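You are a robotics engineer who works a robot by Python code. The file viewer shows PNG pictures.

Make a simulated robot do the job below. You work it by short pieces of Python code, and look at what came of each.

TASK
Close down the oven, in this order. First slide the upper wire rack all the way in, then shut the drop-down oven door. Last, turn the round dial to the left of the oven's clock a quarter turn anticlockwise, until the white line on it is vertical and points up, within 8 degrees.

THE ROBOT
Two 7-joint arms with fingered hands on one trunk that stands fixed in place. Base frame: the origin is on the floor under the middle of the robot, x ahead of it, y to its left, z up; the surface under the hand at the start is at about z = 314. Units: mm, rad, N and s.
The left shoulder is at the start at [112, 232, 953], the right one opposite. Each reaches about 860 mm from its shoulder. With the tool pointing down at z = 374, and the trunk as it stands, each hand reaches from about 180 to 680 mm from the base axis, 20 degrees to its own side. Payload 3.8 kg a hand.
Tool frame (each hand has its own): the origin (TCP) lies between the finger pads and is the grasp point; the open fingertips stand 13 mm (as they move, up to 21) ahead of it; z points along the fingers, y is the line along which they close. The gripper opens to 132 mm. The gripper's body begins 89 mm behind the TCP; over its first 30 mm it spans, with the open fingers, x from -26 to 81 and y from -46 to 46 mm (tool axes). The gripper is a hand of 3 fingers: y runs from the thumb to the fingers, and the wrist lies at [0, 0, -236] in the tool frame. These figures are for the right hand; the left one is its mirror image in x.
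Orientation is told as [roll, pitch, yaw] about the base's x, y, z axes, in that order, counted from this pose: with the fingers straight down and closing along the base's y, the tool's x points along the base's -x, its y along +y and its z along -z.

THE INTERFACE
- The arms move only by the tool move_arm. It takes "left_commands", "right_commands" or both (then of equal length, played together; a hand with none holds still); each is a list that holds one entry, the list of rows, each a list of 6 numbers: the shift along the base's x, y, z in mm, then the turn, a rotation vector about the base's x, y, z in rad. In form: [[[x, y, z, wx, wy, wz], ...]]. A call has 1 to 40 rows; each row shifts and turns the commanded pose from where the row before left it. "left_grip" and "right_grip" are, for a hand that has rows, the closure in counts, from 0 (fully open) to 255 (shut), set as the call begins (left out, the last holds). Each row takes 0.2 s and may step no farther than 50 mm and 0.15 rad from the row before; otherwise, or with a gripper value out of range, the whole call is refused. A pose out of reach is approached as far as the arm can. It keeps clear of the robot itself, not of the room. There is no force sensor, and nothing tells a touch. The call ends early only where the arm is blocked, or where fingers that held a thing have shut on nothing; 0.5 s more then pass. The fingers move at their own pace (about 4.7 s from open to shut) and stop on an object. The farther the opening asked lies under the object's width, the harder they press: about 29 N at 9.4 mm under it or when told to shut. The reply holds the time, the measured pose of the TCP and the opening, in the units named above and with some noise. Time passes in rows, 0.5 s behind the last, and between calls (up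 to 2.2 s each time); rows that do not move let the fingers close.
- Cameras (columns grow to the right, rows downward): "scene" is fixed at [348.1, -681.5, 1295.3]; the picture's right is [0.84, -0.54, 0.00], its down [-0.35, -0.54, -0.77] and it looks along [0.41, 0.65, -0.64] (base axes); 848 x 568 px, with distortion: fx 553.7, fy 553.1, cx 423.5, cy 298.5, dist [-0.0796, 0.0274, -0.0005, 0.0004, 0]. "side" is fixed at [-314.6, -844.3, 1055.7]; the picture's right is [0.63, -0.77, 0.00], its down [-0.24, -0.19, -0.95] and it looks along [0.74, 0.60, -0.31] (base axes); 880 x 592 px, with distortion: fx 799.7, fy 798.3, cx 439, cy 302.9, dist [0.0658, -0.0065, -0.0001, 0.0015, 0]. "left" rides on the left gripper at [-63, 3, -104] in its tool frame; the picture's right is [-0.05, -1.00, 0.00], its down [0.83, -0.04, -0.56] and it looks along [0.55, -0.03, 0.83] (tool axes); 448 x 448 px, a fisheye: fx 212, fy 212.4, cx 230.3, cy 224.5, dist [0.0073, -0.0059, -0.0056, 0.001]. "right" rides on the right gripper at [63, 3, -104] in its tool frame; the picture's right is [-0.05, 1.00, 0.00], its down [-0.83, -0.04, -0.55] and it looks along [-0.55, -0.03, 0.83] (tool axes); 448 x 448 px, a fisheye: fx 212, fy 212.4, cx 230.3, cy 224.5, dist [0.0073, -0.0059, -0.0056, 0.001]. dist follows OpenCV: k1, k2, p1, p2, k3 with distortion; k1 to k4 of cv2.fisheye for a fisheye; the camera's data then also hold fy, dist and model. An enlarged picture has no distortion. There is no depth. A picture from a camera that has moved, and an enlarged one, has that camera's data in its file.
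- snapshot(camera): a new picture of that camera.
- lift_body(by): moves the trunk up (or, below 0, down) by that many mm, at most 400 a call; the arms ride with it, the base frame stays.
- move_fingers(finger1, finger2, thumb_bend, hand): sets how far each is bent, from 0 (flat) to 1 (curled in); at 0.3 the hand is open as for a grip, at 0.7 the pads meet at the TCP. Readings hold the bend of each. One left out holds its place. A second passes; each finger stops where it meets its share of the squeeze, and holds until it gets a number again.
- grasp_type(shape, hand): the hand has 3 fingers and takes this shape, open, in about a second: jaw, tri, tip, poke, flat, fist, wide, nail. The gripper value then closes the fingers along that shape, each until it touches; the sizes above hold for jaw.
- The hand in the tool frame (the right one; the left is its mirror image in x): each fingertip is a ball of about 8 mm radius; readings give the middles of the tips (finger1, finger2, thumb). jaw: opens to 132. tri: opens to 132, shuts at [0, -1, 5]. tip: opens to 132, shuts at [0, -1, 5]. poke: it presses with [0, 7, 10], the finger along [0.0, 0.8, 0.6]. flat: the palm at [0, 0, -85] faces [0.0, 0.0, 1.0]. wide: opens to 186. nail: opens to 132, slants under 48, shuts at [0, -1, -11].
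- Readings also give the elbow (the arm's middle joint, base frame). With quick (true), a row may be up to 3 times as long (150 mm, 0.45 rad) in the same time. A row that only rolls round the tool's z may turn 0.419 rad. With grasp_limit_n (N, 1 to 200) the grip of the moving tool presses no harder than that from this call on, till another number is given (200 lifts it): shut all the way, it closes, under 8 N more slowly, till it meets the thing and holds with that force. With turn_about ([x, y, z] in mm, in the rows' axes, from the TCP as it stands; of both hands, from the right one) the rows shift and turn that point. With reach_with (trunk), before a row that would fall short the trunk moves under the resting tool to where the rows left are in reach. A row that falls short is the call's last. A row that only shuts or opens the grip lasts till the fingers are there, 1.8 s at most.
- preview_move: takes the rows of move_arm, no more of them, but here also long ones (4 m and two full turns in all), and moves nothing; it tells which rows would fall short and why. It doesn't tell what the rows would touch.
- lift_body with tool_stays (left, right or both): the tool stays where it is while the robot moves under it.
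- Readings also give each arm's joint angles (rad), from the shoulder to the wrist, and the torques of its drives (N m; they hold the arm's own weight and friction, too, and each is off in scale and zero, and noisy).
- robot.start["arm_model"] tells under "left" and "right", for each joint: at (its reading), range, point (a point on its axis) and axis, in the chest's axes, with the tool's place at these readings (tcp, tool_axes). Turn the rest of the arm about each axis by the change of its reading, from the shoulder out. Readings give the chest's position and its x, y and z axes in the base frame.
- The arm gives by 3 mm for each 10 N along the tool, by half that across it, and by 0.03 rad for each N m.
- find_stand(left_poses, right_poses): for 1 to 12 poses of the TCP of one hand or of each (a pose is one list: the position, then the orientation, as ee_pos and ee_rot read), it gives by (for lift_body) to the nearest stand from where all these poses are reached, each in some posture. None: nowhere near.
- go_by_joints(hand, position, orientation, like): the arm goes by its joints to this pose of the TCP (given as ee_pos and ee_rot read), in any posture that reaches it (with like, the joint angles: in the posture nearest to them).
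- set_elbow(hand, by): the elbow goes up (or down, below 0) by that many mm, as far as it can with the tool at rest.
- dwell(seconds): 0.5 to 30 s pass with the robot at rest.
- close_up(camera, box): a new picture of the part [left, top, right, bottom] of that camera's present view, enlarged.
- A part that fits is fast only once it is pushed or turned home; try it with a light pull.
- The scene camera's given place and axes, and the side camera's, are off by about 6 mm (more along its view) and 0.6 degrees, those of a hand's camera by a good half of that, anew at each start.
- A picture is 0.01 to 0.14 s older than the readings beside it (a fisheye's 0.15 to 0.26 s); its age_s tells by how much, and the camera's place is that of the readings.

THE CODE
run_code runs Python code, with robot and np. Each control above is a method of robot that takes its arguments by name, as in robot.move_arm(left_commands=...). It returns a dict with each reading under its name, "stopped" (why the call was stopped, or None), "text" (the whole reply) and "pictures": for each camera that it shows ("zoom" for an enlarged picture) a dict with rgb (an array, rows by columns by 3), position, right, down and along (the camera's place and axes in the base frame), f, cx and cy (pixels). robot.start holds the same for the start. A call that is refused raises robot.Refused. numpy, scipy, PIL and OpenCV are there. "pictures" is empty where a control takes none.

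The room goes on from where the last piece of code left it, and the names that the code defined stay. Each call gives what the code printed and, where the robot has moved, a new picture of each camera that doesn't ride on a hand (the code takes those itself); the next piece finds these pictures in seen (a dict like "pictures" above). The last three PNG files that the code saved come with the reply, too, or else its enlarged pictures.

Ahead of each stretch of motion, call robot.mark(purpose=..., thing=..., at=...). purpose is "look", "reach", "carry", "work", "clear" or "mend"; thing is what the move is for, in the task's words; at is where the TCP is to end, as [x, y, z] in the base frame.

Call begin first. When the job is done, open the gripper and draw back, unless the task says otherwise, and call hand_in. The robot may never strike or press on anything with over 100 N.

Request:
begin()

```text
The code runs in /workdir/runs/start0.
clock: 0.0
left_ee_pos: [466.5, 76.2, 1011.0]
left_ee_rot: [0.0, -0.001, 0.0]
left_grip_width: 131.9
left_shape: jaw
left_bend: [0.3, 0.3, 0.3]
left_fingertips: [[-11.5, 73.9, 5.6], [12.0, 73.7, 5.1], [0.2, -75.3, 4.2]]
left_joint angles: [2.623, 0.949, -1.136, 1.539, -1.073, 2.011, -0.232]
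left_joint torques: [20.45, 1.58, 3.5, -1.93, -0.01, -0.11, 0.0]
left_elbow: [381.1, 325.5, 1108.1]
right_ee_pos: [373.7, -313.1, 932.9]
right_ee_rot: [-0.001, -0.001, -0.001]
right_grip_width: 131.7
right_shape: jaw
right_bend: [0.3, 0.3, 0.3]
right_fingertips: [[12.6, 74.5, 4.3], [-12.1, 74.1, 4.9], [0.0, -74.8, 4.1]]
right_joint angles: [1.957, 1.773, -0.581, 2.121, 2.169, -2.011, -0.527]
right_joint torques: [5.87, 5.64, 5.25, -2.17, 0.09, 0.0, 0.02]
right_elbow: [222.9, -528.0, 1029.6]
trunk travel left (down, up): [-235.0, 246.0]
chest position: [67.5, -0.4, 941.1]
chest axes: [[0.8076, -0.0002, -0.5897], [0.0002, 1.0, 0.0], [0.5897, -0.0001, 0.8076]]
at 0 s; pictures: scene, side
```

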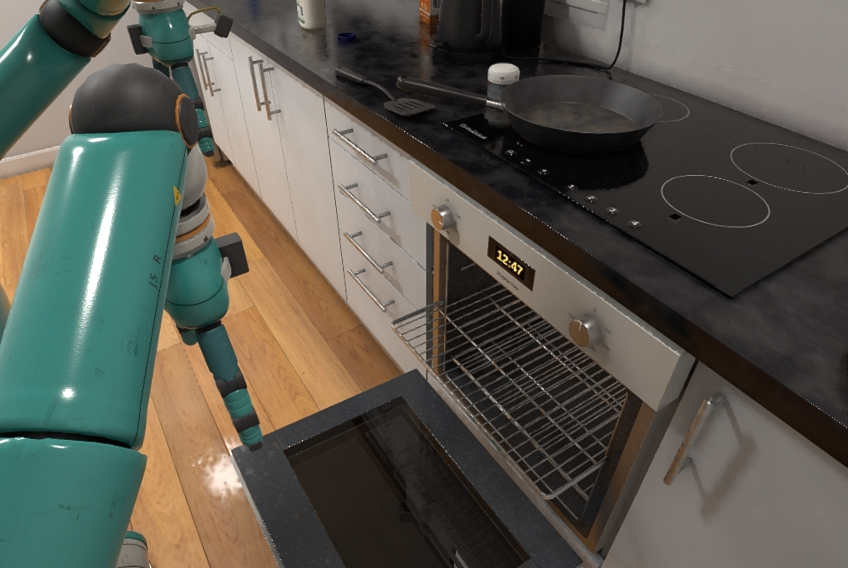

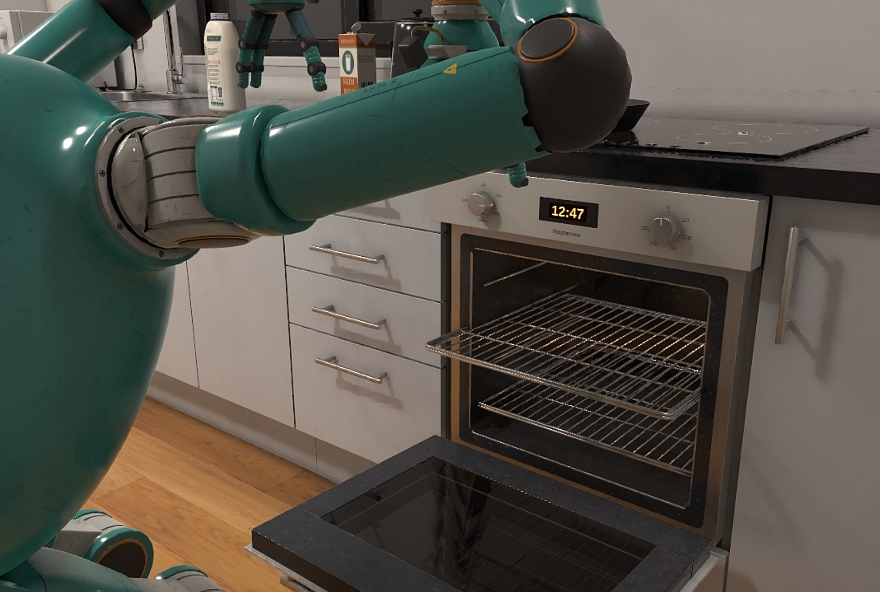

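```python
import numpy as np, cv2, json
from PIL import Image
print(robot.start.keys())
print(robot.start['arm_model'])
for k,v in robot.start['pictures'].items():
    print(k,{a:b for a,b in v.items() if a!='rgb'})
L=robot.snapshot(camera='left'); R=robot.snapshot(camera='right')
print(L['text'])
for r in (L,R):
    for k,v in r['pictures'].items():
        print(k,{a:b for a,b in v.items() if a!='rgb'})
        Image.fromarray(v['rgb']).resize((896,896),Image.LANCZOS).save(k+'.png')
```

```text
dict_keys(['stopped', 'text', 'clock', 'left_ee_pos', 'left_ee_rot', 'left_grip_width', 'left_shape', 'left_bend', 'left_fingertips', 'left_joint angles', 'left_joint torques', 'left_elbow', 'right_ee_pos', 'right_ee_rot', 'right_grip_width', 'right_shape', 'right_bend', 'right_fingertips', 'right_joint angles', 'right_joint torques', 'right_elbow', 'trunk travel left (down, up)', 'chest position', 'chest axes', 'pictures', 'arm_model'])
{'left': {'at': [2.62236, 0.94928, -1.13534, 1.53955, -1.0732, 2.00992, -0.23265], 'range': [[-1.15192, 2.96706], [-0.40143, 2.56563], [-2.56563, 2.56563], [0.03491, 2.51327], [-2.86234, 2.86234], [-2.00713, 2.00713], [-3.00197, 3.00197]], 'point': [[20.0, 173.9, 0.0], [30.1, 231.6, 36.4], [68.4, 267.8, 117.6], [154.8, 325.6, 320.1], [158.7, 253.6, 389.0], [142.2, 75.5, 483.5], [174.6, 75.4, 439.1]], 'axis': [[0.0, -0.9553, -0.2955], [-0.8682, -0.1466, 0.4741], [-0.3952, -0.3733, -0.8393], [0.9137, -0.2534, -0.3176], [0.0818, 0.8803, -0.4673], [0.7859, 0.2314, 0.5735], [-0.5896, 0.0005, 0.8077]], 'slides': [False, False, False, False, False, False, False], 'tcp': [281.5, 75.3, 292.6], 'tool_axes': [[-0.8077, -0.0008, -0.5896], [-0.0003, 1.0, -0.0009], [0.5896, -0.0005, -0.8077]]}, 'right': {'at': [1.95739, 1.77256, -0.58207, 2.1211, 2.16927, -2.0101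, -0.52639], 'range': [[-1.15192, 2.96706], [-0.40143, 2.56563], [-2.56563, 2.56563], [0.03491, 2.51327], [-2.86234, 2.86234], [-2.00713, 2.00713], [-3.00197, 3.00197]], 'point': [[20.0, -173.9, 0.0], [38.9, -234.6, 26.8], [47.7, -325.5, 58.7], [73.9, -527.5, 160.3], [90.2, -471.4, 241.1], [113.6, -313.1, 365.0], [146.1, -313.1, 320.6]], 'axis': [[0.0, -0.9553, 0.2955], [0.377, -0.2737, -0.8849], [0.0909, -0.9398, 0.3294], [-0.9772, -0.0204, 0.2113], [0.116, 0.7823, 0.6121], [0.6974, -0.5029, 0.5106], [0.5908, 0.0001, -0.8068]], 'slides': [False, False, False, False, False, False, False], 'tcp': [253.3, -313.1, 174.3], 'tool_axes': [[-0.8068, 0.0005, -0.5908], [0.0004, 1.0, 0.0004], [0.5908, 0.0001, -0.8068]]}}
scene {'position': array([ 348.1, -681.5, 1295.3]), 'right': array([ 0.8418, -0.5398,  0.    ]), 'down': array([-0.346 , -0.5395, -0.7676]), 'along': array([ 0.4143,  0.6462, -0.6409]), 'f': 553.7, 'cx': 423.5, 'cy': 298.5, 'fy': 553.1, 'dist': array([-0.0796,  0.0274, -0.0005,  0.0004,  0.    ]), 'model': 'radial', 'age_s': 0.116}
right {'position': array([ 310.1, -310.6, 1037.2]), 'right': array([5.120e-02, 9.987e-01, 6.000e-04]), 'down': array([ 0.8295, -0.0427,  0.5568]), 'along': array([ 0.5562, -0.028 , -0.8307]), 'f': 212.0, 'cx': 230.3, 'cy': 224.5, 'fy': 212.4, 'dist': array([ 0.0073, -0.0059, -0.0056,  0.001 ]), 'model': 'fisheye', 'age_s': 0.198}
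left {'position': array([ 528.5,   78.3, 1115.6]), 'right': array([ 0.0525, -0.9986,  0.0016]), 'down': array([-0.8296, -0.0427,  0.5568]), 'along': array([-0.5559, -0.0306, -0.8306]), 'f': 212.0, 'cx': 230.3, 'cy': 224.5, 'fy': 212.4, 'dist': array([ 0.0073, -0.0059, -0.0056,  0.001 ]), 'model': 'fisheye', 'age_s': 0.188}
side {'position': array([-314.6, -844.3, 1055.7]), 'right': array([ 0.6348, -0.7727,  0.    ]), 'down': array([-0.2359, -0.1938, -0.9522]), 'along': array([ 0.7358,  0.6045, -0.3053]), 'f': 799.7, 'cx': 439.0, 'cy': 302.9, 'fy': 798.3, 'dist': array([ 0.0658, -0.0065, -0.0001,  0.0015,  0.    ]), 'model': 'radial', 'age_s': 0.122}
taken
left {'position': array([ 528.5,   78.3, 1115.6]), 'right': array([ 0.0525, -0.9986,  0.0016]), 'down': array([-0.8296, -0.0427,  0.5568]), 'along': array([-0.5559, -0.0306, -0.8306]), 'f': 212.0, 'cx': 230.3, 'cy': 224.5, 'fy': 212.4, 'dist': array([ 0.0073, -0.0059, -0.0056,  0.001 ]), 'model': 'fisheye', 'age_s': 0.188}
right {'position': array([ 310.1, -310.6, 1037.2]), 'right': array([5.120e-02, 9.987e-01, 6.000e-04]), 'down': array([ 0.8295, -0.0427,  0.5568]), 'along': array([ 0.5562, -0.028 , -0.8307]), 'f': 212.0, 'cx': 230.3, 'cy': 224.5, 'fy': 212.4, 'dist': array([ 0.0073, -0.0059, -0.0056,  0.001 ]), 'model': 'fisheye', 'age_s': 0.198}
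at 0 s; pictures: left.png, right.png
```

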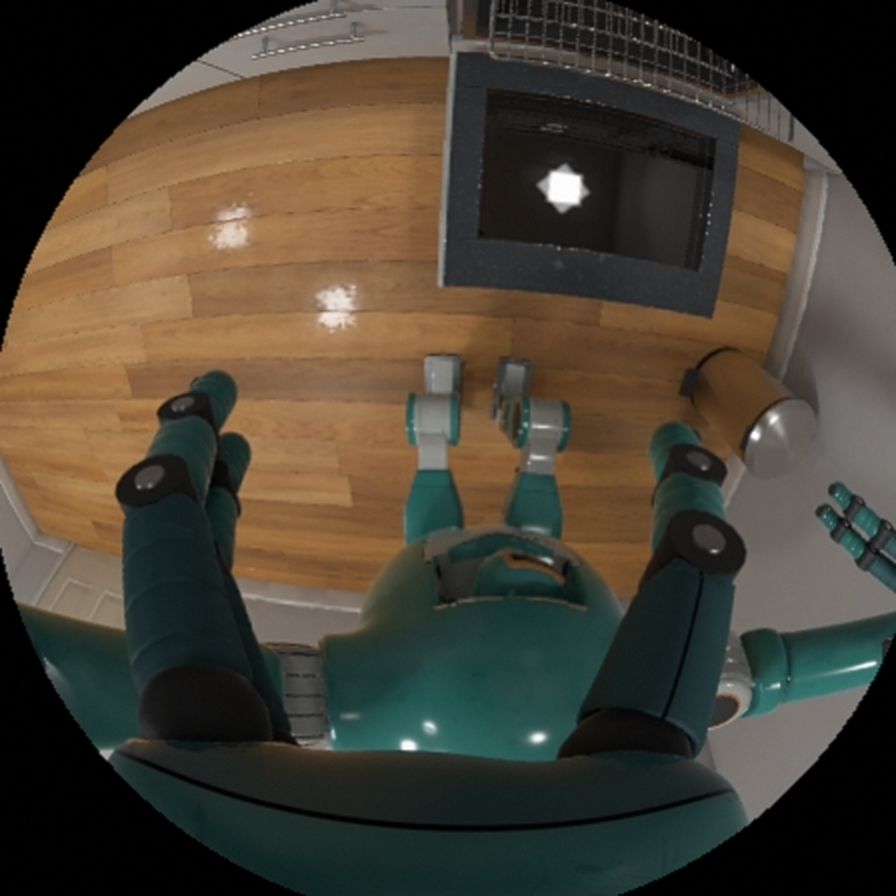

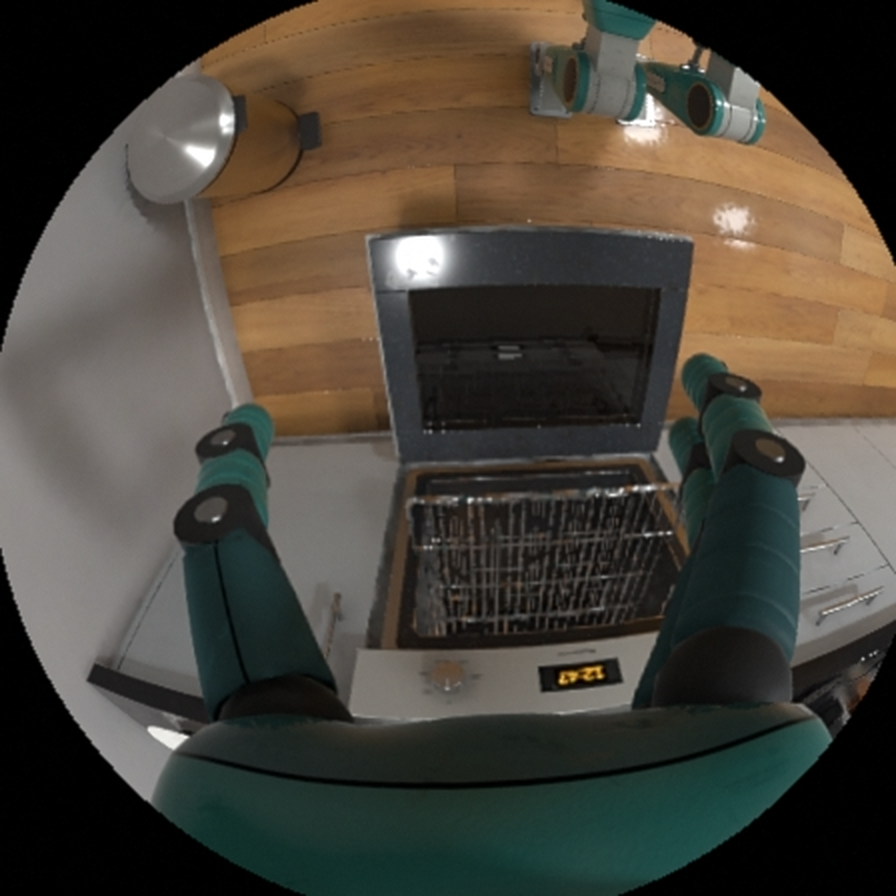

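```python
P0=dict(robot.start['pictures'])
def zoom(cam,box,name=None):
    r=robot.close_up(camera=cam,box=box)
    p=r['pictures']['zoom']
    if name: Image.fromarray(p['rgb']).save(name+'.png')
    print(name,p['rgb'].shape,{a:b for a,b in p.items() if a!='rgb'})
    return p
z1=zoom('side',[430,160,530,250],'z1')
z2=zoom('scene',[400,175,490,260],'z2')
z3=zoom('side',[220,452,420,592],'z3')
```

```text
z1 (587, 880, 3) {'position': array([-314.6, -844.3, 1055.7]), 'right': array([ 0.6348, -0.7727,  0.    ]), 'down': array([-0.2359, -0.1938, -0.9522]), 'along': array([ 0.7358,  0.6045, -0.3053]), 'f': 5213.4, 'cx': 173.3, 'cy': 931.4, 'age_s': 0.122}
z2 (572, 848, 3) {'position': array([ 348.1, -681.5, 1295.3]), 'right': array([ 0.8418, -0.5398,  0.    ]), 'down': array([-0.346 , -0.5395, -0.7676]), 'along': array([ 0.4143,  0.6462, -0.6409]), 'f': 3696.0, 'cx': 279.8, 'cy': 829.0, 'age_s': 0.116}
z3 (587, 880, 3) {'position': array([-314.6, -844.3, 1055.7]), 'right': array([ 0.6348, -0.7727,  0.    ]), 'down': array([-0.2359, -0.1938, -0.9522]), 'along': array([ 0.7358,  0.6045, -0.3053]), 'f': 3380.8, 'cx': 940.5, 'cy': -627.8, 'age_s': 0.122}
at 0 s; pictures: z1.png, z2.png, z3.png
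```

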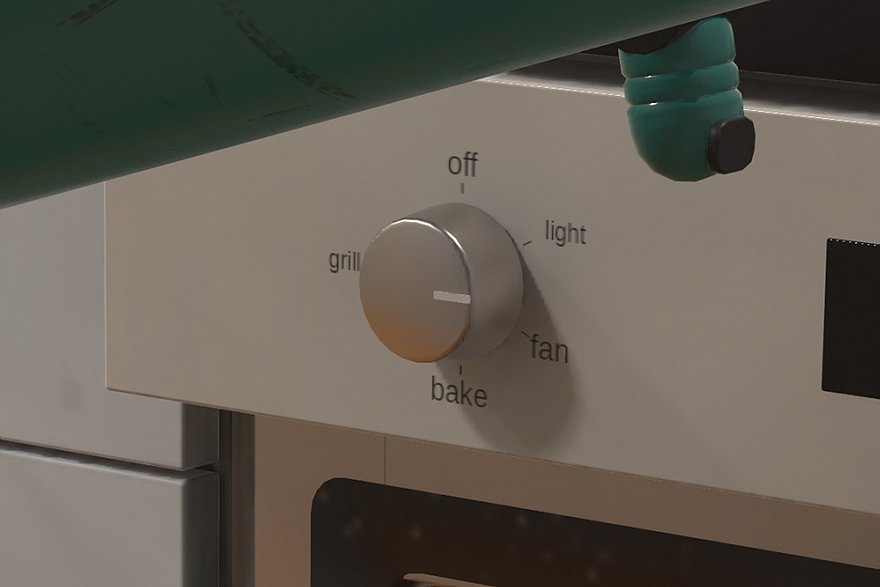

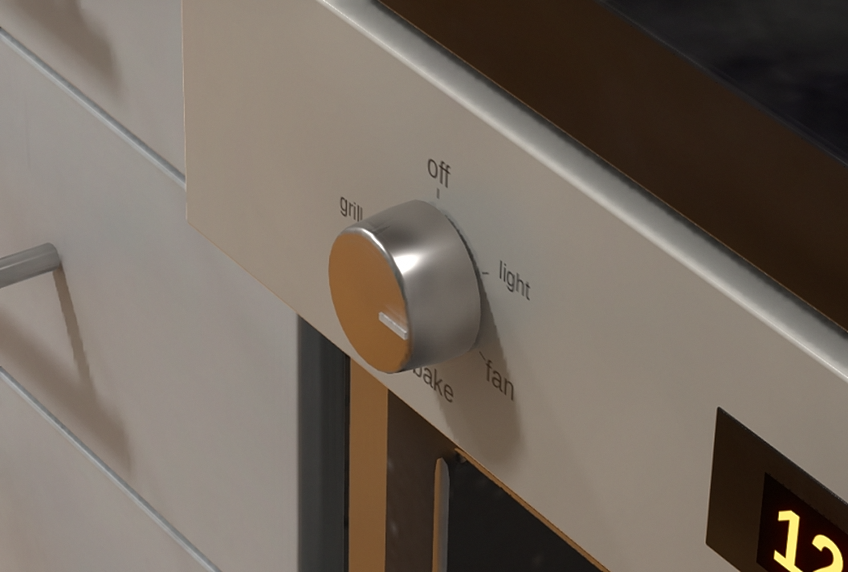

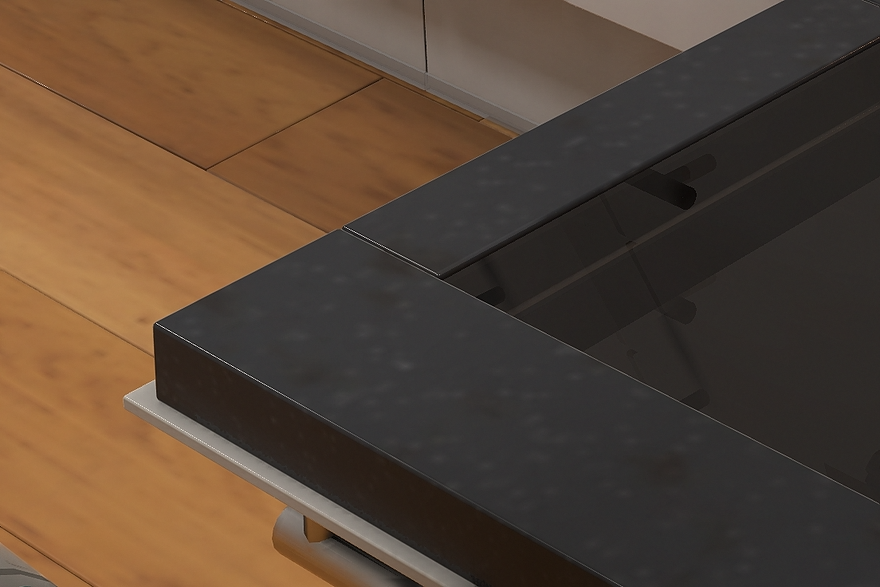

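```python
z4=zoom('side',[410,230,730,450],'z4')
z5=zoom('scene',[370,260,670,520],'z5')
z6=zoom('scene',[200,350,450,568],'z6')
```

```text
z4 (587, 880, 3) {'position': array([-314.6, -844.3, 1055.7]), 'right': array([ 0.6348, -0.7727,  0.    ]), 'down': array([-0.2359, -0.1938, -0.9522]), 'along': array([ 0.7358,  0.6045, -0.3053]), 'f': 2132.2, 'cx': 94.6, 'cy': 194.4, 'age_s': 0.122}
z5 (572, 848, 3) {'position': array([ 348.1, -681.5, 1295.3]), 'right': array([ 0.8418, -0.5398,  0.    ]), 'down': array([-0.346 , -0.5395, -0.7676]), 'along': array([ 0.4143,  0.6462, -0.6409]), 'f': 1186.1, 'cx': 211.0, 'cy': 83.7, 'age_s': 0.116}
z6 (572, 848, 3) {'position': array([ 348.1, -681.5, 1295.3]), 'right': array([ 0.8418, -0.5398,  0.    ]), 'down': array([-0.346 , -0.5395, -0.7676]), 'along': array([ 0.4143,  0.6462, -0.6409]), 'f': 1397.2, 'cx': 680.7, 'cy': -130.3, 'age_s': 0.116}
at 0 s; pictures: z4.png, z5.png, z6.png
```

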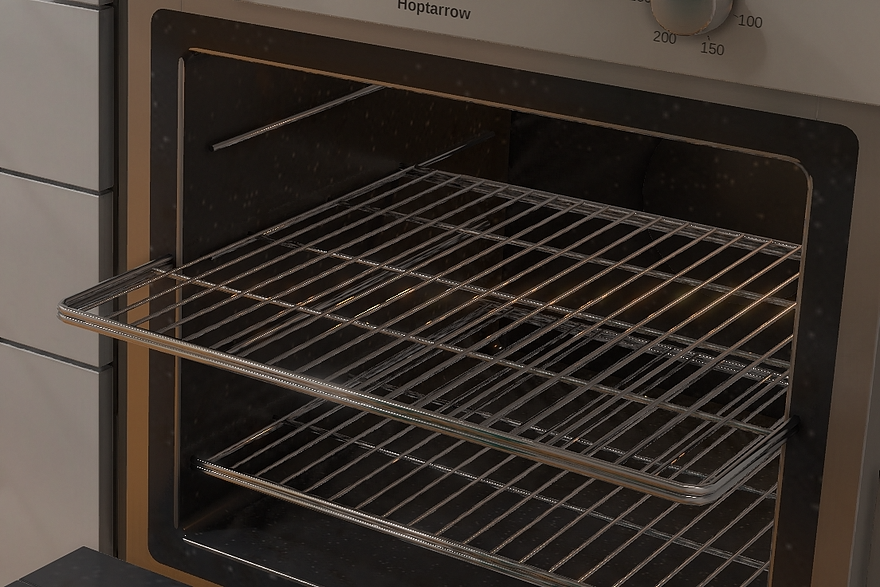

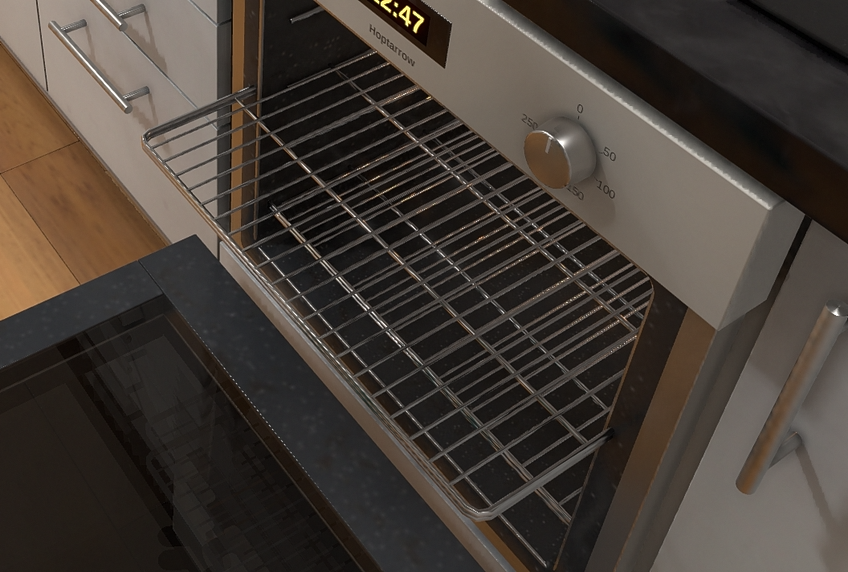

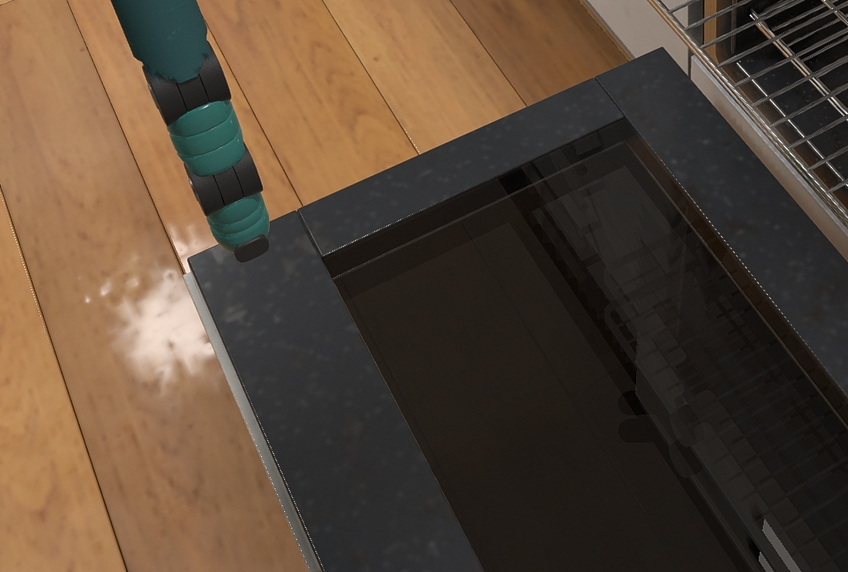

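```python
z7=zoom('side',[600,472,780,592],'z7')
z8=zoom('scene',[490,440,680,568],'z8')
z9=zoom('side',[620,170,800,310],'z9')
```

```text
z7 (587, 880, 3) {'position': array([-314.6, -844.3, 1055.7]), 'right': array([ 0.6348, -0.7727,  0.    ]), 'down': array([-0.2359, -0.1938, -0.9522]), 'along': array([ 0.7358,  0.6045, -0.3053]), 'f': 3925.3, 'cx': -774.0, 'cy': -819.0, 'age_s': 0.122}
z8 (572, 848, 3) {'position': array([ 348.1, -681.5, 1295.3]), 'right': array([ 0.8418, -0.5398,  0.    ]), 'down': array([-0.346 , -0.5395, -0.7676]), 'along': array([ 0.4143,  0.6462, -0.6409]), 'f': 2322.6, 'cx': -272.2, 'cy': -598.4, 'age_s': 0.116}
z9 (587, 880, 3) {'position': array([-314.6, -844.3, 1055.7]), 'right': array([ 0.6348, -0.7727,  0.    ]), 'down': array([-0.2359, -0.1938, -0.9522]), 'along': array([ 0.7358,  0.6045, -0.3053]), 'f': 3364.9, 'cx': -687.0, 'cy': 556.8, 'age_s': 0.122}
at 0 s; pictures: z7.png, z8.png, z9.png
```

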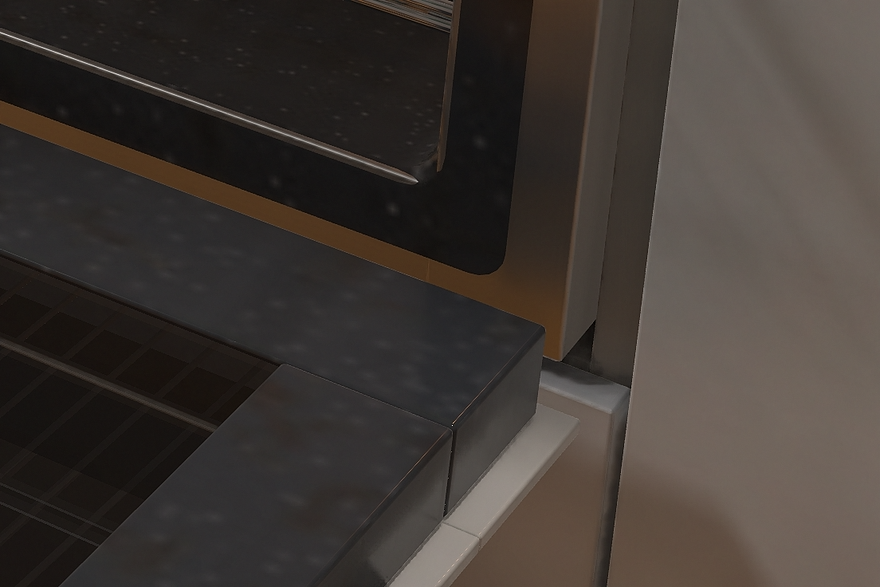

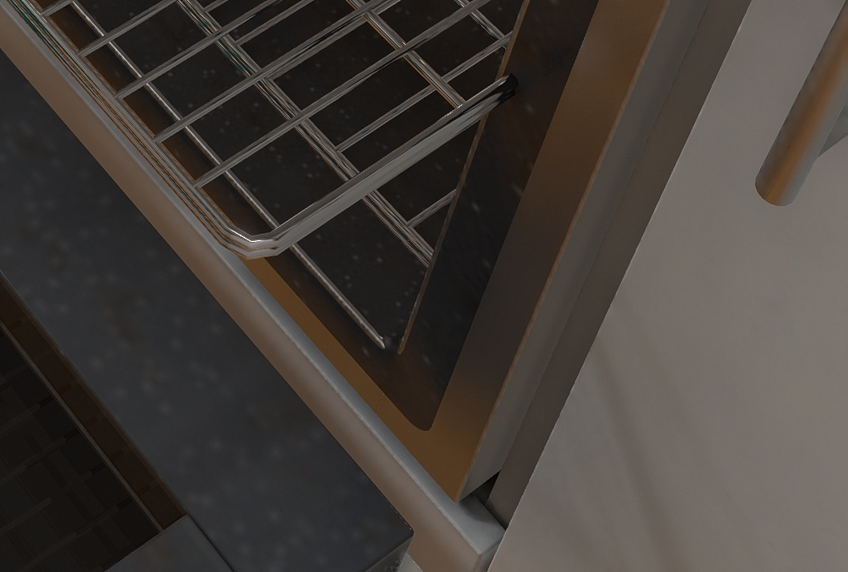

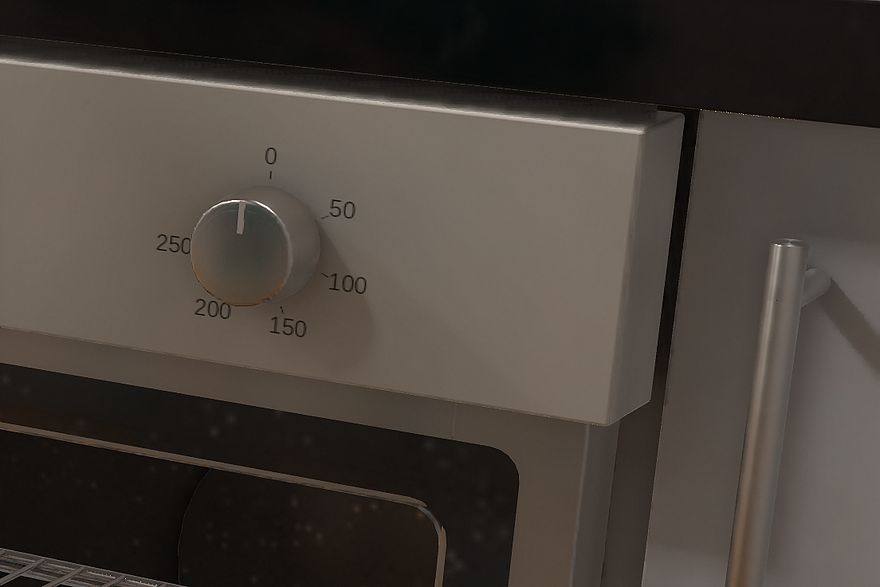

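```python
def ray(p,uv):
    u,v=uv
    fy=p.get('fy',p['f'])
    K=np.array([[p['f'],0,p['cx']],[0,fy,p['cy']],[0,0,1]])
    m=p.get('model')
    pt=np.array([[[u,v]]],float)
    if m=='fisheye': x,y=cv2.fisheye.undistortPoints(pt,K,np.array(p['dist'],float))[0,0]
    elif m=='radial': x,y=cv2.undistortPoints(pt,K,np.array(p['dist'],float))[0,0]
    else: x,y=(u-p['cx'])/p['f'],(v-p['cy'])/fy
    d=x*np.array(p['right'])+y*np.array(p['down'])+np.array(p['along'])
    return np.array(p['position'],float),d/np.linalg.norm(d)
def proj(p,X):
    X=np.atleast_2d(np.array(X,float))-p['position']
    C=np.stack([X@p['right'],X@p['down'],X@p['along']],1)
    fy=p.get('fy',p['f'])
    K=np.array([[p['f'],0,p['cx']],[0,fy,p['cy']],[0,0,1]])
    m=p.get('model')
    if m=='fisheye': return cv2.fisheye.projectPoints(C[None],np.zeros(3),np.zeros(3),K,np.array(p['dist'],float))[0][0]
    d=np.array(p['dist'],float) if m=='radial' else np.zeros(5)
    return cv2.projectPoints(C,np.zeros(3),np.zeros(3),K,d)[0][:,0]
def tri(*obs):
    A=np.zeros((3,3));b=np.zeros(3);rs=[]
    for p,uv in obs:
        o,d=ray(p,uv);M=np.eye(3)-np.outer(d,d);A+=M;b+=M@o;rs.append((o,M))
    X=np.linalg.solve(A,b)
    return X.round(1),[round(float(np.linalg.norm(M@(X-o))),1) for o,M in rs]
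def onplane(p,uv,ax,val):
    o,d=ray(p,uv);return (o+d*(val-o[ax])/d[ax]).round(1)
PL=L['pictures']['left'];PR=R['pictures']['right']
h=lambda u,v:((u+.5)/2-.5,(v+.5)/2-.5)
feat={
'dial face c':[(z1,(415,291)),(z2,(368,301))],
'line in':[(z1,(434,295)),(z2,(380,316))],
'line out':[(z1,(470,300)),(z2,(407,337))],
'off tick':[(z1,(462.5,188)),(z2,(438,193))],
'panel BL':[(z1,(106,388)),(z2,(187,221))],
'clock TL':[(z1,(827,238)),(z2,(719,407))],
'clock BL':[(z1,(822,390)),(z2,(706,542))],
'panel BR':[(z9,(607,425)),(z5,(718,329)),(PR,h(357,650))],
'panel TR':[(z9,(644,130)),(z5,(772,207))],
'0 tick':[(z9,(271,175)),(z5,(579,118))],
'rack FL':[(z4,(61,308)),(z5,(144,138))],
'rack FR':[(z4,(703,491)),(z8,(252,240))],
'rack R in':[(z4,(795,422)),(z8,(511,82))],
'rack L in':[(z4,(170,261)),(z5,(252,90))],
'lower rack FL':[(z4,(197,463)),(z5,(273,208))],
'door inner far L':[(z3,(156,323)),(z6,(188,259)),(PR,h(692,238)),(PL,h(445,285))],
'door skin far L':[(z3,(124,398)),(z6,(184,274))],
'door hinge L':[(z4,(83,547)),(z6,(662,47))],
'door hinge R':[(z7,(544,326)),(z8,(412,533)),(PR,h(400,463))],
'window far L':[(z3,(440,277)),(z6,(323,256))],
'window near R':[(z7,(283,364)),(z8,(188,515))],
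'frame BR':[(z7,(560,360)),(z8,(458,501))],
'gasket BR':[(z7,(416,181)),(z8,(384,346))],
'door far R':[(PL,h(713,318)),(PR,h(370,238))],
}
for k,o in feat.items(): print(k,*tri(*o))
```

```text
dial face c [808.6  -5.9 789.6] [0.5, 0.5]
line in [807.2 -13.5 789.6] [0.4, 0.4]
line out [807.4 -25.4 789.6] [0.3, 0.3]
off tick [829.4  -6.1 814.9] [0.4, 0.4]
panel BL [832.3 123.6 741.6] [0.2, 0.2]
clock TL [ 829.1 -123.2  814.7] [0.6, 0.6]
clock BL [ 830.1 -122.4  774.6] [1.1, 1.1]
panel BR [ 826.4 -478.8  749.4] [3.6, 4.4, 2.3]
panel TR [ 830.1 -477.   848.3] [3.1, 3.1]
0 tick [ 827.9 -349.9  817.3] [2.0, 2.0]
rack FL [747.6  59.6 525.7] [0.8, 0.8]
rack FR [ 748.9 -410.5  529.3] [4.0, 4.0]
rack R in [ 877.6 -413.1  527.9] [3.0, 3.0]
rack L in [875.3  62.4 525.3] [1.5, 1.5]
lower rack FL [897.8  49.6 355.7] [0.1, 0.1]
door inner far L [364.4 100.8 315.4] [3.3, 8.5, 3.3, 3.1]
door skin far L [366.2 132.6 264. ] [0.8, 0.8]
door hinge L [839.3 116.8 285.8] [1.3, 1.3]
door hinge R [ 832.2 -466.2  298.3] [3.1, 5.1, 2.7]
window far L [469.1  60.3 297.3] [1.1, 1.1]
window near R [ 761.3 -405.8  293. ] [3.1, 3.1]
frame BR [ 885.1 -454.5  249.9] [3.2, 3.2]
gasket BR [ 883.  -398.2  299.7] [3.3, 3.3]
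door far R [ 364.2 -460.7  335.7] [1.3, 1.3]
at 0 s; pictures: none, as the robot has not moved
```

```python
r1=zoom('right',[170,100,360,250],'r1')
r2=zoom('right',[165,215,355,365],'r2')
l1=zoom('left',[205,0,395,170],'l1')
```

```text
r1 (448, 448, 3) {'position': array([ 310.1, -310.6, 1037.2]), 'right': array([5.120e-02, 9.987e-01, 6.000e-04]), 'down': array([ 0.8295, -0.0427,  0.5568]), 'along': array([ 0.5562, -0.028 , -0.8307]), 'f': 389.8, 'cx': 129.3, 'cy': 349.5, 'age_s': 0.198}
r2 (448, 448, 3) {'position': array([ 310.1, -310.6, 1037.2]), 'right': array([5.120e-02, 9.987e-01, 6.000e-04]), 'down': array([ 0.8295, -0.0427,  0.5568]), 'along': array([ 0.5562, -0.028 , -0.8307]), 'f': 376.7, 'cx': 141.6, 'cy': 61.2, 'age_s': 0.198}
l1 (448, 448, 3) {'position': array([ 528.5,   78.3, 1115.6]), 'right': array([ 0.0525, -0.9986,  0.0016]), 'down': array([-0.8296, -0.0427,  0.5568]), 'along': array([-0.5559, -0.0306, -0.8306]), 'f': 190.7, 'cx': 39.0, 'cy': 408.7, 'age_s': 0.188}
at 0 s; pictures: r1.png, r2.png, l1.png
```

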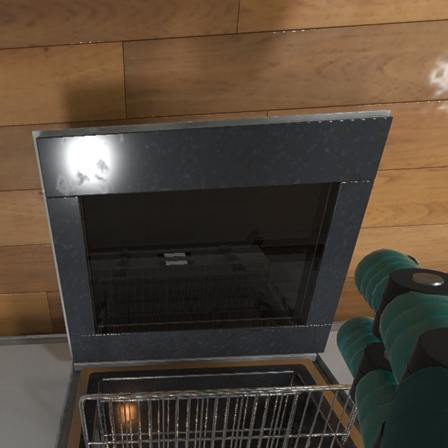

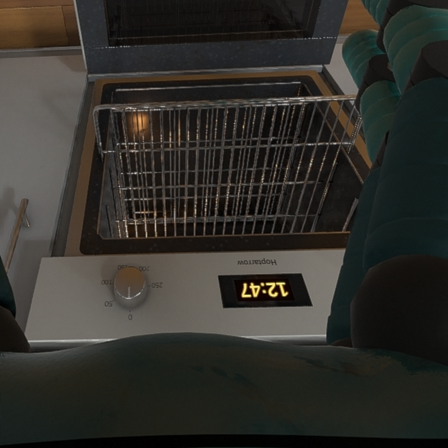

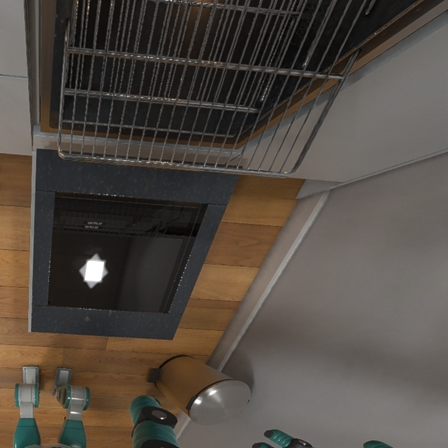

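```python
def up(p,name,s=2.5,box=None):
    im=Image.fromarray(p['rgb'])
    if box: im=im.crop(box)
    im.resize((int(im.width*s),int(im.height*s)),Image.LANCZOS).save(name+'.png')
l2=zoom('left',[210,15,380,165])
up(r1,'r1u',2);up(r2,'r2u',2);up(l1,'l1u',4,(0,120,260,360))
```

```text
None (448, 448, 3) {'position': array([ 528.5,   78.3, 1115.6]), 'right': array([ 0.0525, -0.9986,  0.0016]), 'down': array([-0.8296, -0.0427,  0.5568]), 'along': array([-0.5559, -0.0306, -0.8306]), 'f': 195.4, 'cx': 28.9, 'cy': 418.8, 'age_s': 0.188}
at 0 s; pictures: r1u.png, r2u.png, l1u.png
```

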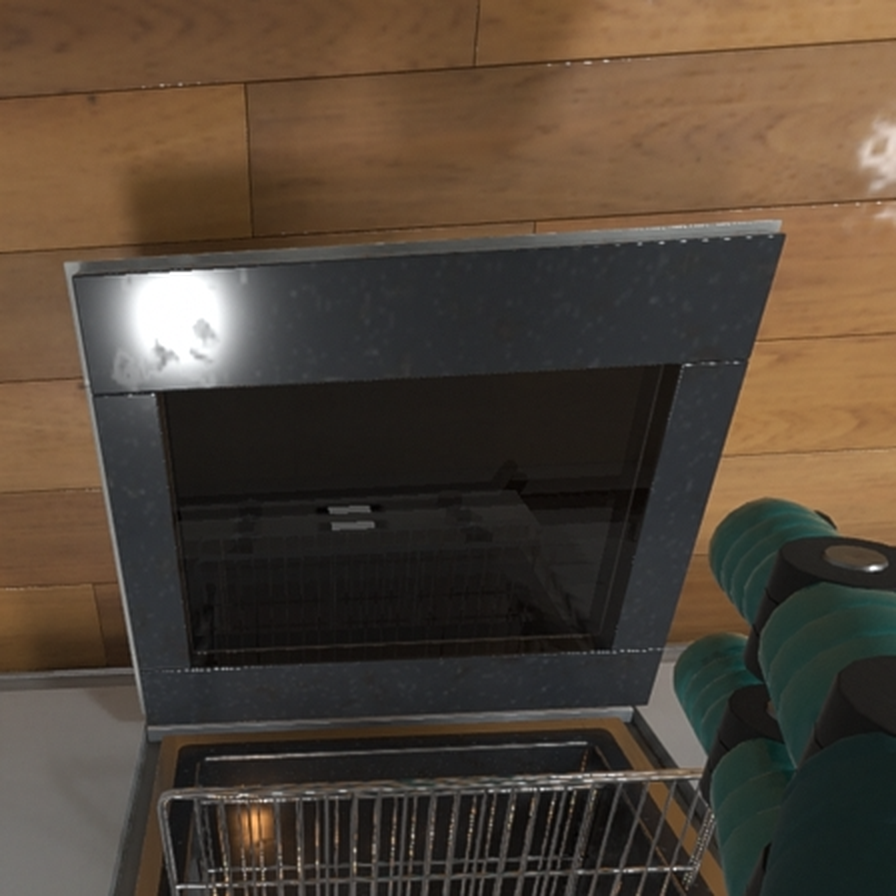

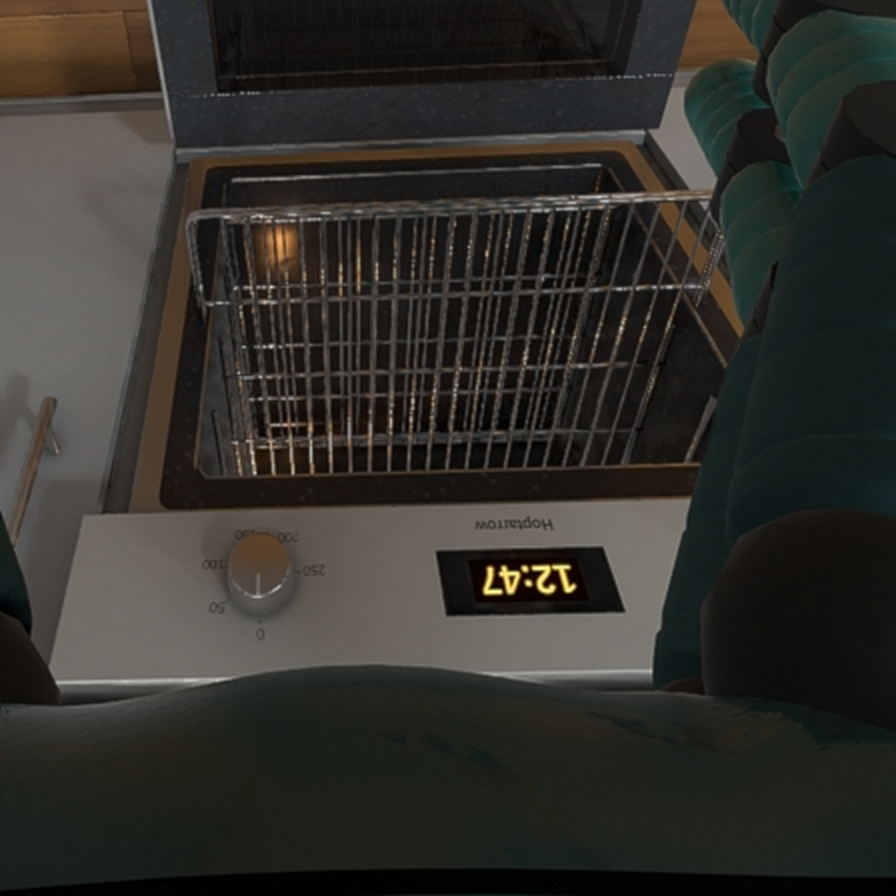

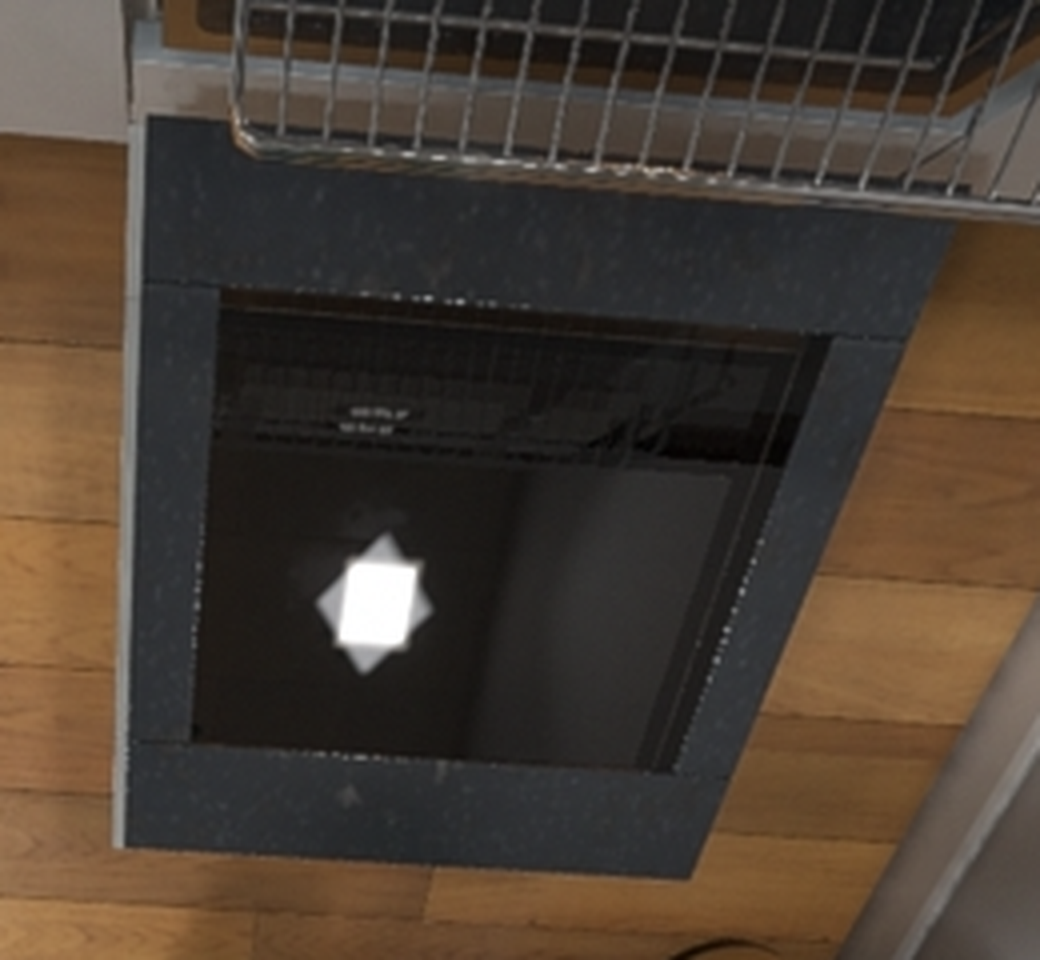

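```python
from scipy.optimize import least_squares
from scipy.spatial.transform import Rotation as Rot
q=lambda u,v:((u+.5)/4-.5,(v+.5)/4-.5+120)
feat.update({
'clock TL':[(z1,(827,238)),(z2,(719,407)),(r2,h(625,611))],
'clock BL':[(z1,(822,390)),(z2,(706,542)),(r2,h(603,546))],
'clock BR':[(z5,(443,68)),(r2,h(436,550))],
'panel BR':[(z9,(607,425)),(z5,(718,329)),(r2,h(82,515))],
'0 tick':[(z9,(271,175)),(z5,(579,118)),(r2,h(260,621))],
'door inner far L':[(z3,(156,323)),(z6,(188,259)),(r1,h(785,234)),(l1,q(124,847))],
'door skin far L':[(z3,(124,398)),(z6,(184,274)),(r1,h(781,221)),(l1,q(112,846))],
'door hinge L':[(z4,(83,547)),(z6,(662,47)),(r1,h(648,705)),(l1,q(147,115))],
'door hinge R':[(z7,(544,326)),(z8,(412,533)),(r1,h(147,725)),(l1,q(970,186))],
'window far L':[(z3,(440,277)),(z6,(323,256)),(r1,h(682,364)),(l1,q(191,743))],
'window near R':[(z7,(283,364)),(z8,(188,515)),(r1,h(190,668)),(l1,q(832,336))],
'window near L':[(z6,(625,117)),(r1,h(613,651)),(l1,q(220,288))],
'window far R':[(r1,h(157,392)),(l1,q(674,773))],
'door far R':[(l1,q(692,880)),(r1,h(74,276))],
})
camname={}
for n in ('scene','side','left','right'): camname[tuple(np.round(P0[n]['position']))]=n
cn=lambda p:camname[tuple(np.round(p['position']))]
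cams=['scene','side','left','right']
def corr(p,c):
    p=dict(p);Rm=Rot.from_rotvec(c[3:]).as_matrix()
    p['position']=p['position']+c[:3]
    for k in('right','down','along'):p[k]=Rm@p[k]
    return p
names=list(feat);X0=np.array([tri(*feat[n])[0] for n in names])
sig={'scene':(6,.0105),'side':(6,.0105),'left':(3.5,.006),'right':(3.5,.006)}
loose={'rack FL':4,'rack FR':4,'rack R in':3,'rack L in':3,'lower rack FL':4,'panel TR':3,'dial face c':2}
def res(x):
    C=dict(zip(cams,x[:24].reshape(4,6)));X=dict(zip(names,x[24:].reshape(-1,3)));r=[]
    for n in cams: r+=list(C[n][:3]/sig[n][0]*1.5)+list(C[n][3:]/sig[n][1]*1.5)
    for n in names:
        for p,uv in feat[n]:
            c=cn(p);s={'scene':.0008,'side':.0006}.get(c,.0018)*p['f']*loose.get(n,1)
            r+=list((proj(corr(p,C[c]),X[n])[0]-uv)/s)
    for a,b in [('panel BL','panel BR'),('off tick','0 tick'),('door hinge L','door hinge R'),('door inner far L','door far R'),('window far L','window far R'),('window near L','window near R'),('clock BL','clock BR')]:
        r.append((X[a][2]-X[b][2])/.5)
    for a,b in [('rack FL','rack FR'),('rack FL','rack L in'),('rack FR','rack R in')]: r.append((X[a][2]-X[b][2])/2)
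    r+=list((X['clock TL']-X['clock BL'])[:2]/.5)
    t=X['panel BL']-X['panel BR'];t/=np.linalg.norm(t);nn=np.cross(t,[0,0,1])
    for a in ['off tick','0 tick','clock TL','clock BR']: r.append((X[a]-X['panel BL'])@nn/1.)
    mid=(X['panel BL']+X['panel BR'])/2
    for a,b in [('door hinge L','door hinge R'),('door inner far L','door far R'),('window far L','window far R')]:
        r.append(((X[a]+X[b])/2-mid)@t/1.); r.append((X[a]-X[b])@nn/1.)
    return np.array(r)
sol=least_squares(res,np.r_[np.zeros(24),X0.ravel()],x_scale='jac',loss='soft_l1')
CC=dict(zip(cams,sol.x[:24].reshape(4,6)));XX=dict(zip(names,sol.x[24:].reshape(-1,3)))
np.set_printoptions(suppress=True,precision=3,linewidth=160)
print(sol.cost,len(sol.fun),np.abs(sol.fun).max())
for n in cams: print(n,CC[n][:3].round(1),np.degrees(CC[n][3:]).round(2))
for n in names: print(n,XX[n].round(1))
```

```text
14.276204354734636 188 2.3710408525180453
scene [-2.9 -9.5  5.2] [0.16 0.25 0.06]
side [ 2.4  4.8 -2.1] [ 0.27 -0.02 -0.2 ]
left [ 0.4  0.7 -1.3] [ 0.16 -0.22  0.13]
right [-0.3 -0.5  0.7] [-0.13  0.3   0.04]
dial face c [803.6 -12.1 794.1]
line in [802.2 -19.5 794. ]
line out [802.5 -31.3 793.9]
off tick [825.6 -11.2 818.5]
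panel BL [825.6 115.2 748. ]
clock TL [ 825.7 -127.5  817.5]
clock BL [ 825.6 -127.4  778.2]
panel BR [ 826.1 -479.9  748. ]
panel TR [ 827.9 -480.3  849.1]
0 tick [ 825.8 -352.8  818.5]
rack FL [739.3  50.6 534.6]
rack FR [ 741.6 -414.6  534.5]
rack R in [ 868.6 -418.   534.3]
rack L in [865.5  52.6 534.5]
lower rack FL [885.7  38.9 368.2]
door inner far L [364.7 102.1 319. ]
door skin far L [357.8 117.  283.2]
door hinge L [826.  103.4 302.1]
door hinge R [ 826.2 -467.4  302.2]
window far L [458.7  45.7 315.7]
window near R [ 750.1 -410.7  304.1]
frame BR [ 872.8 -458.9  261.2]
gasket BR [ 871.5 -403.2  310.1]
door far R [ 365.3 -467.2  319.1]
clock BR [ 825.4 -236.3  778.2]
window near L [749.8  46.8 304.2]
window far R [ 458.9 -410.6  315.7]
at 0 s; pictures: none, as the robot has not moved
```

```python
def cz(p,n=None): return corr(p,CC[n or cn(p)])
za=zoom('side',[250,520,350,592],'za')
zb=zoom('side',[0,420,260,592],'zb')
zc=zoom('side',[520,350,640,430],'zc')
print('left knee',tri((cz(P0['side']),(110,545)),(cz(PL),h(433,420)),(cz(PR),h(725,112))))
print('right knee',tri((cz(PL),h(545,427)),(cz(PR),h(603,85))))
print('bin top',tri((cz(PL),h(780,438)),(cz(PR),h(180,140))))
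print('wall',onplane(cz(PR),h(215,330),2,0),onplane(cz(PL),h(795,250),2,0))
for y in (90,70,50,30): print(y,onplane(cz(z3),(287,531),1,y))
```

```text
za (587, 880, 3) {'position': array([-314.6, -844.3, 1055.7]), 'right': array([ 0.635, -0.773,  0.   ]), 'down': array([-0.236, -0.194, -0.952]), 'along': array([ 0.736,  0.605, -0.305]), 'f': 6586.0, 'cx': 1577.0, 'cy': -1777.7, 'age_s': 0.122}
zb (587, 880, 3) {'position': array([-314.6, -844.3, 1055.7]), 'right': array([ 0.635, -0.773,  0.   ]), 'down': array([-0.236, -0.194, -0.952]), 'along': array([ 0.736,  0.605, -0.305]), 'f': 2738.1, 'cx': 1482.3, 'cy': -394.7, 'age_s': 0.122}
zc (587, 880, 3) {'position': array([-314.6, -844.3, 1055.7]), 'right': array([ 0.635, -0.773,  0.   ]), 'down': array([-0.236, -0.194, -0.952]), 'along': array([ 0.736,  0.605, -0.305]), 'f': 5861.7, 'cx': -588.8, 'cy': -344.4, 'age_s': 0.122}
left knee (array([130.9, 104.5, 413.9]), [6.6, 7.1, 5.7])
right knee (array([ 125.8, -105.4,  414.5]), [0.0, 0.0])
bin top (array([ 101.4, -790.5,  343.2]), [1.1, 1.1])
wall [  560.9 -1018.8     0. ] [ 589.5 -956.6    0. ]
90 [409.9  90.  205.5]
70 [394.3  70.  223.8]
50 [378.8  50.  242. ]
30 [363.3  30.  260.3]
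at 0 s; pictures: za.png, zb.png, zc.png
```

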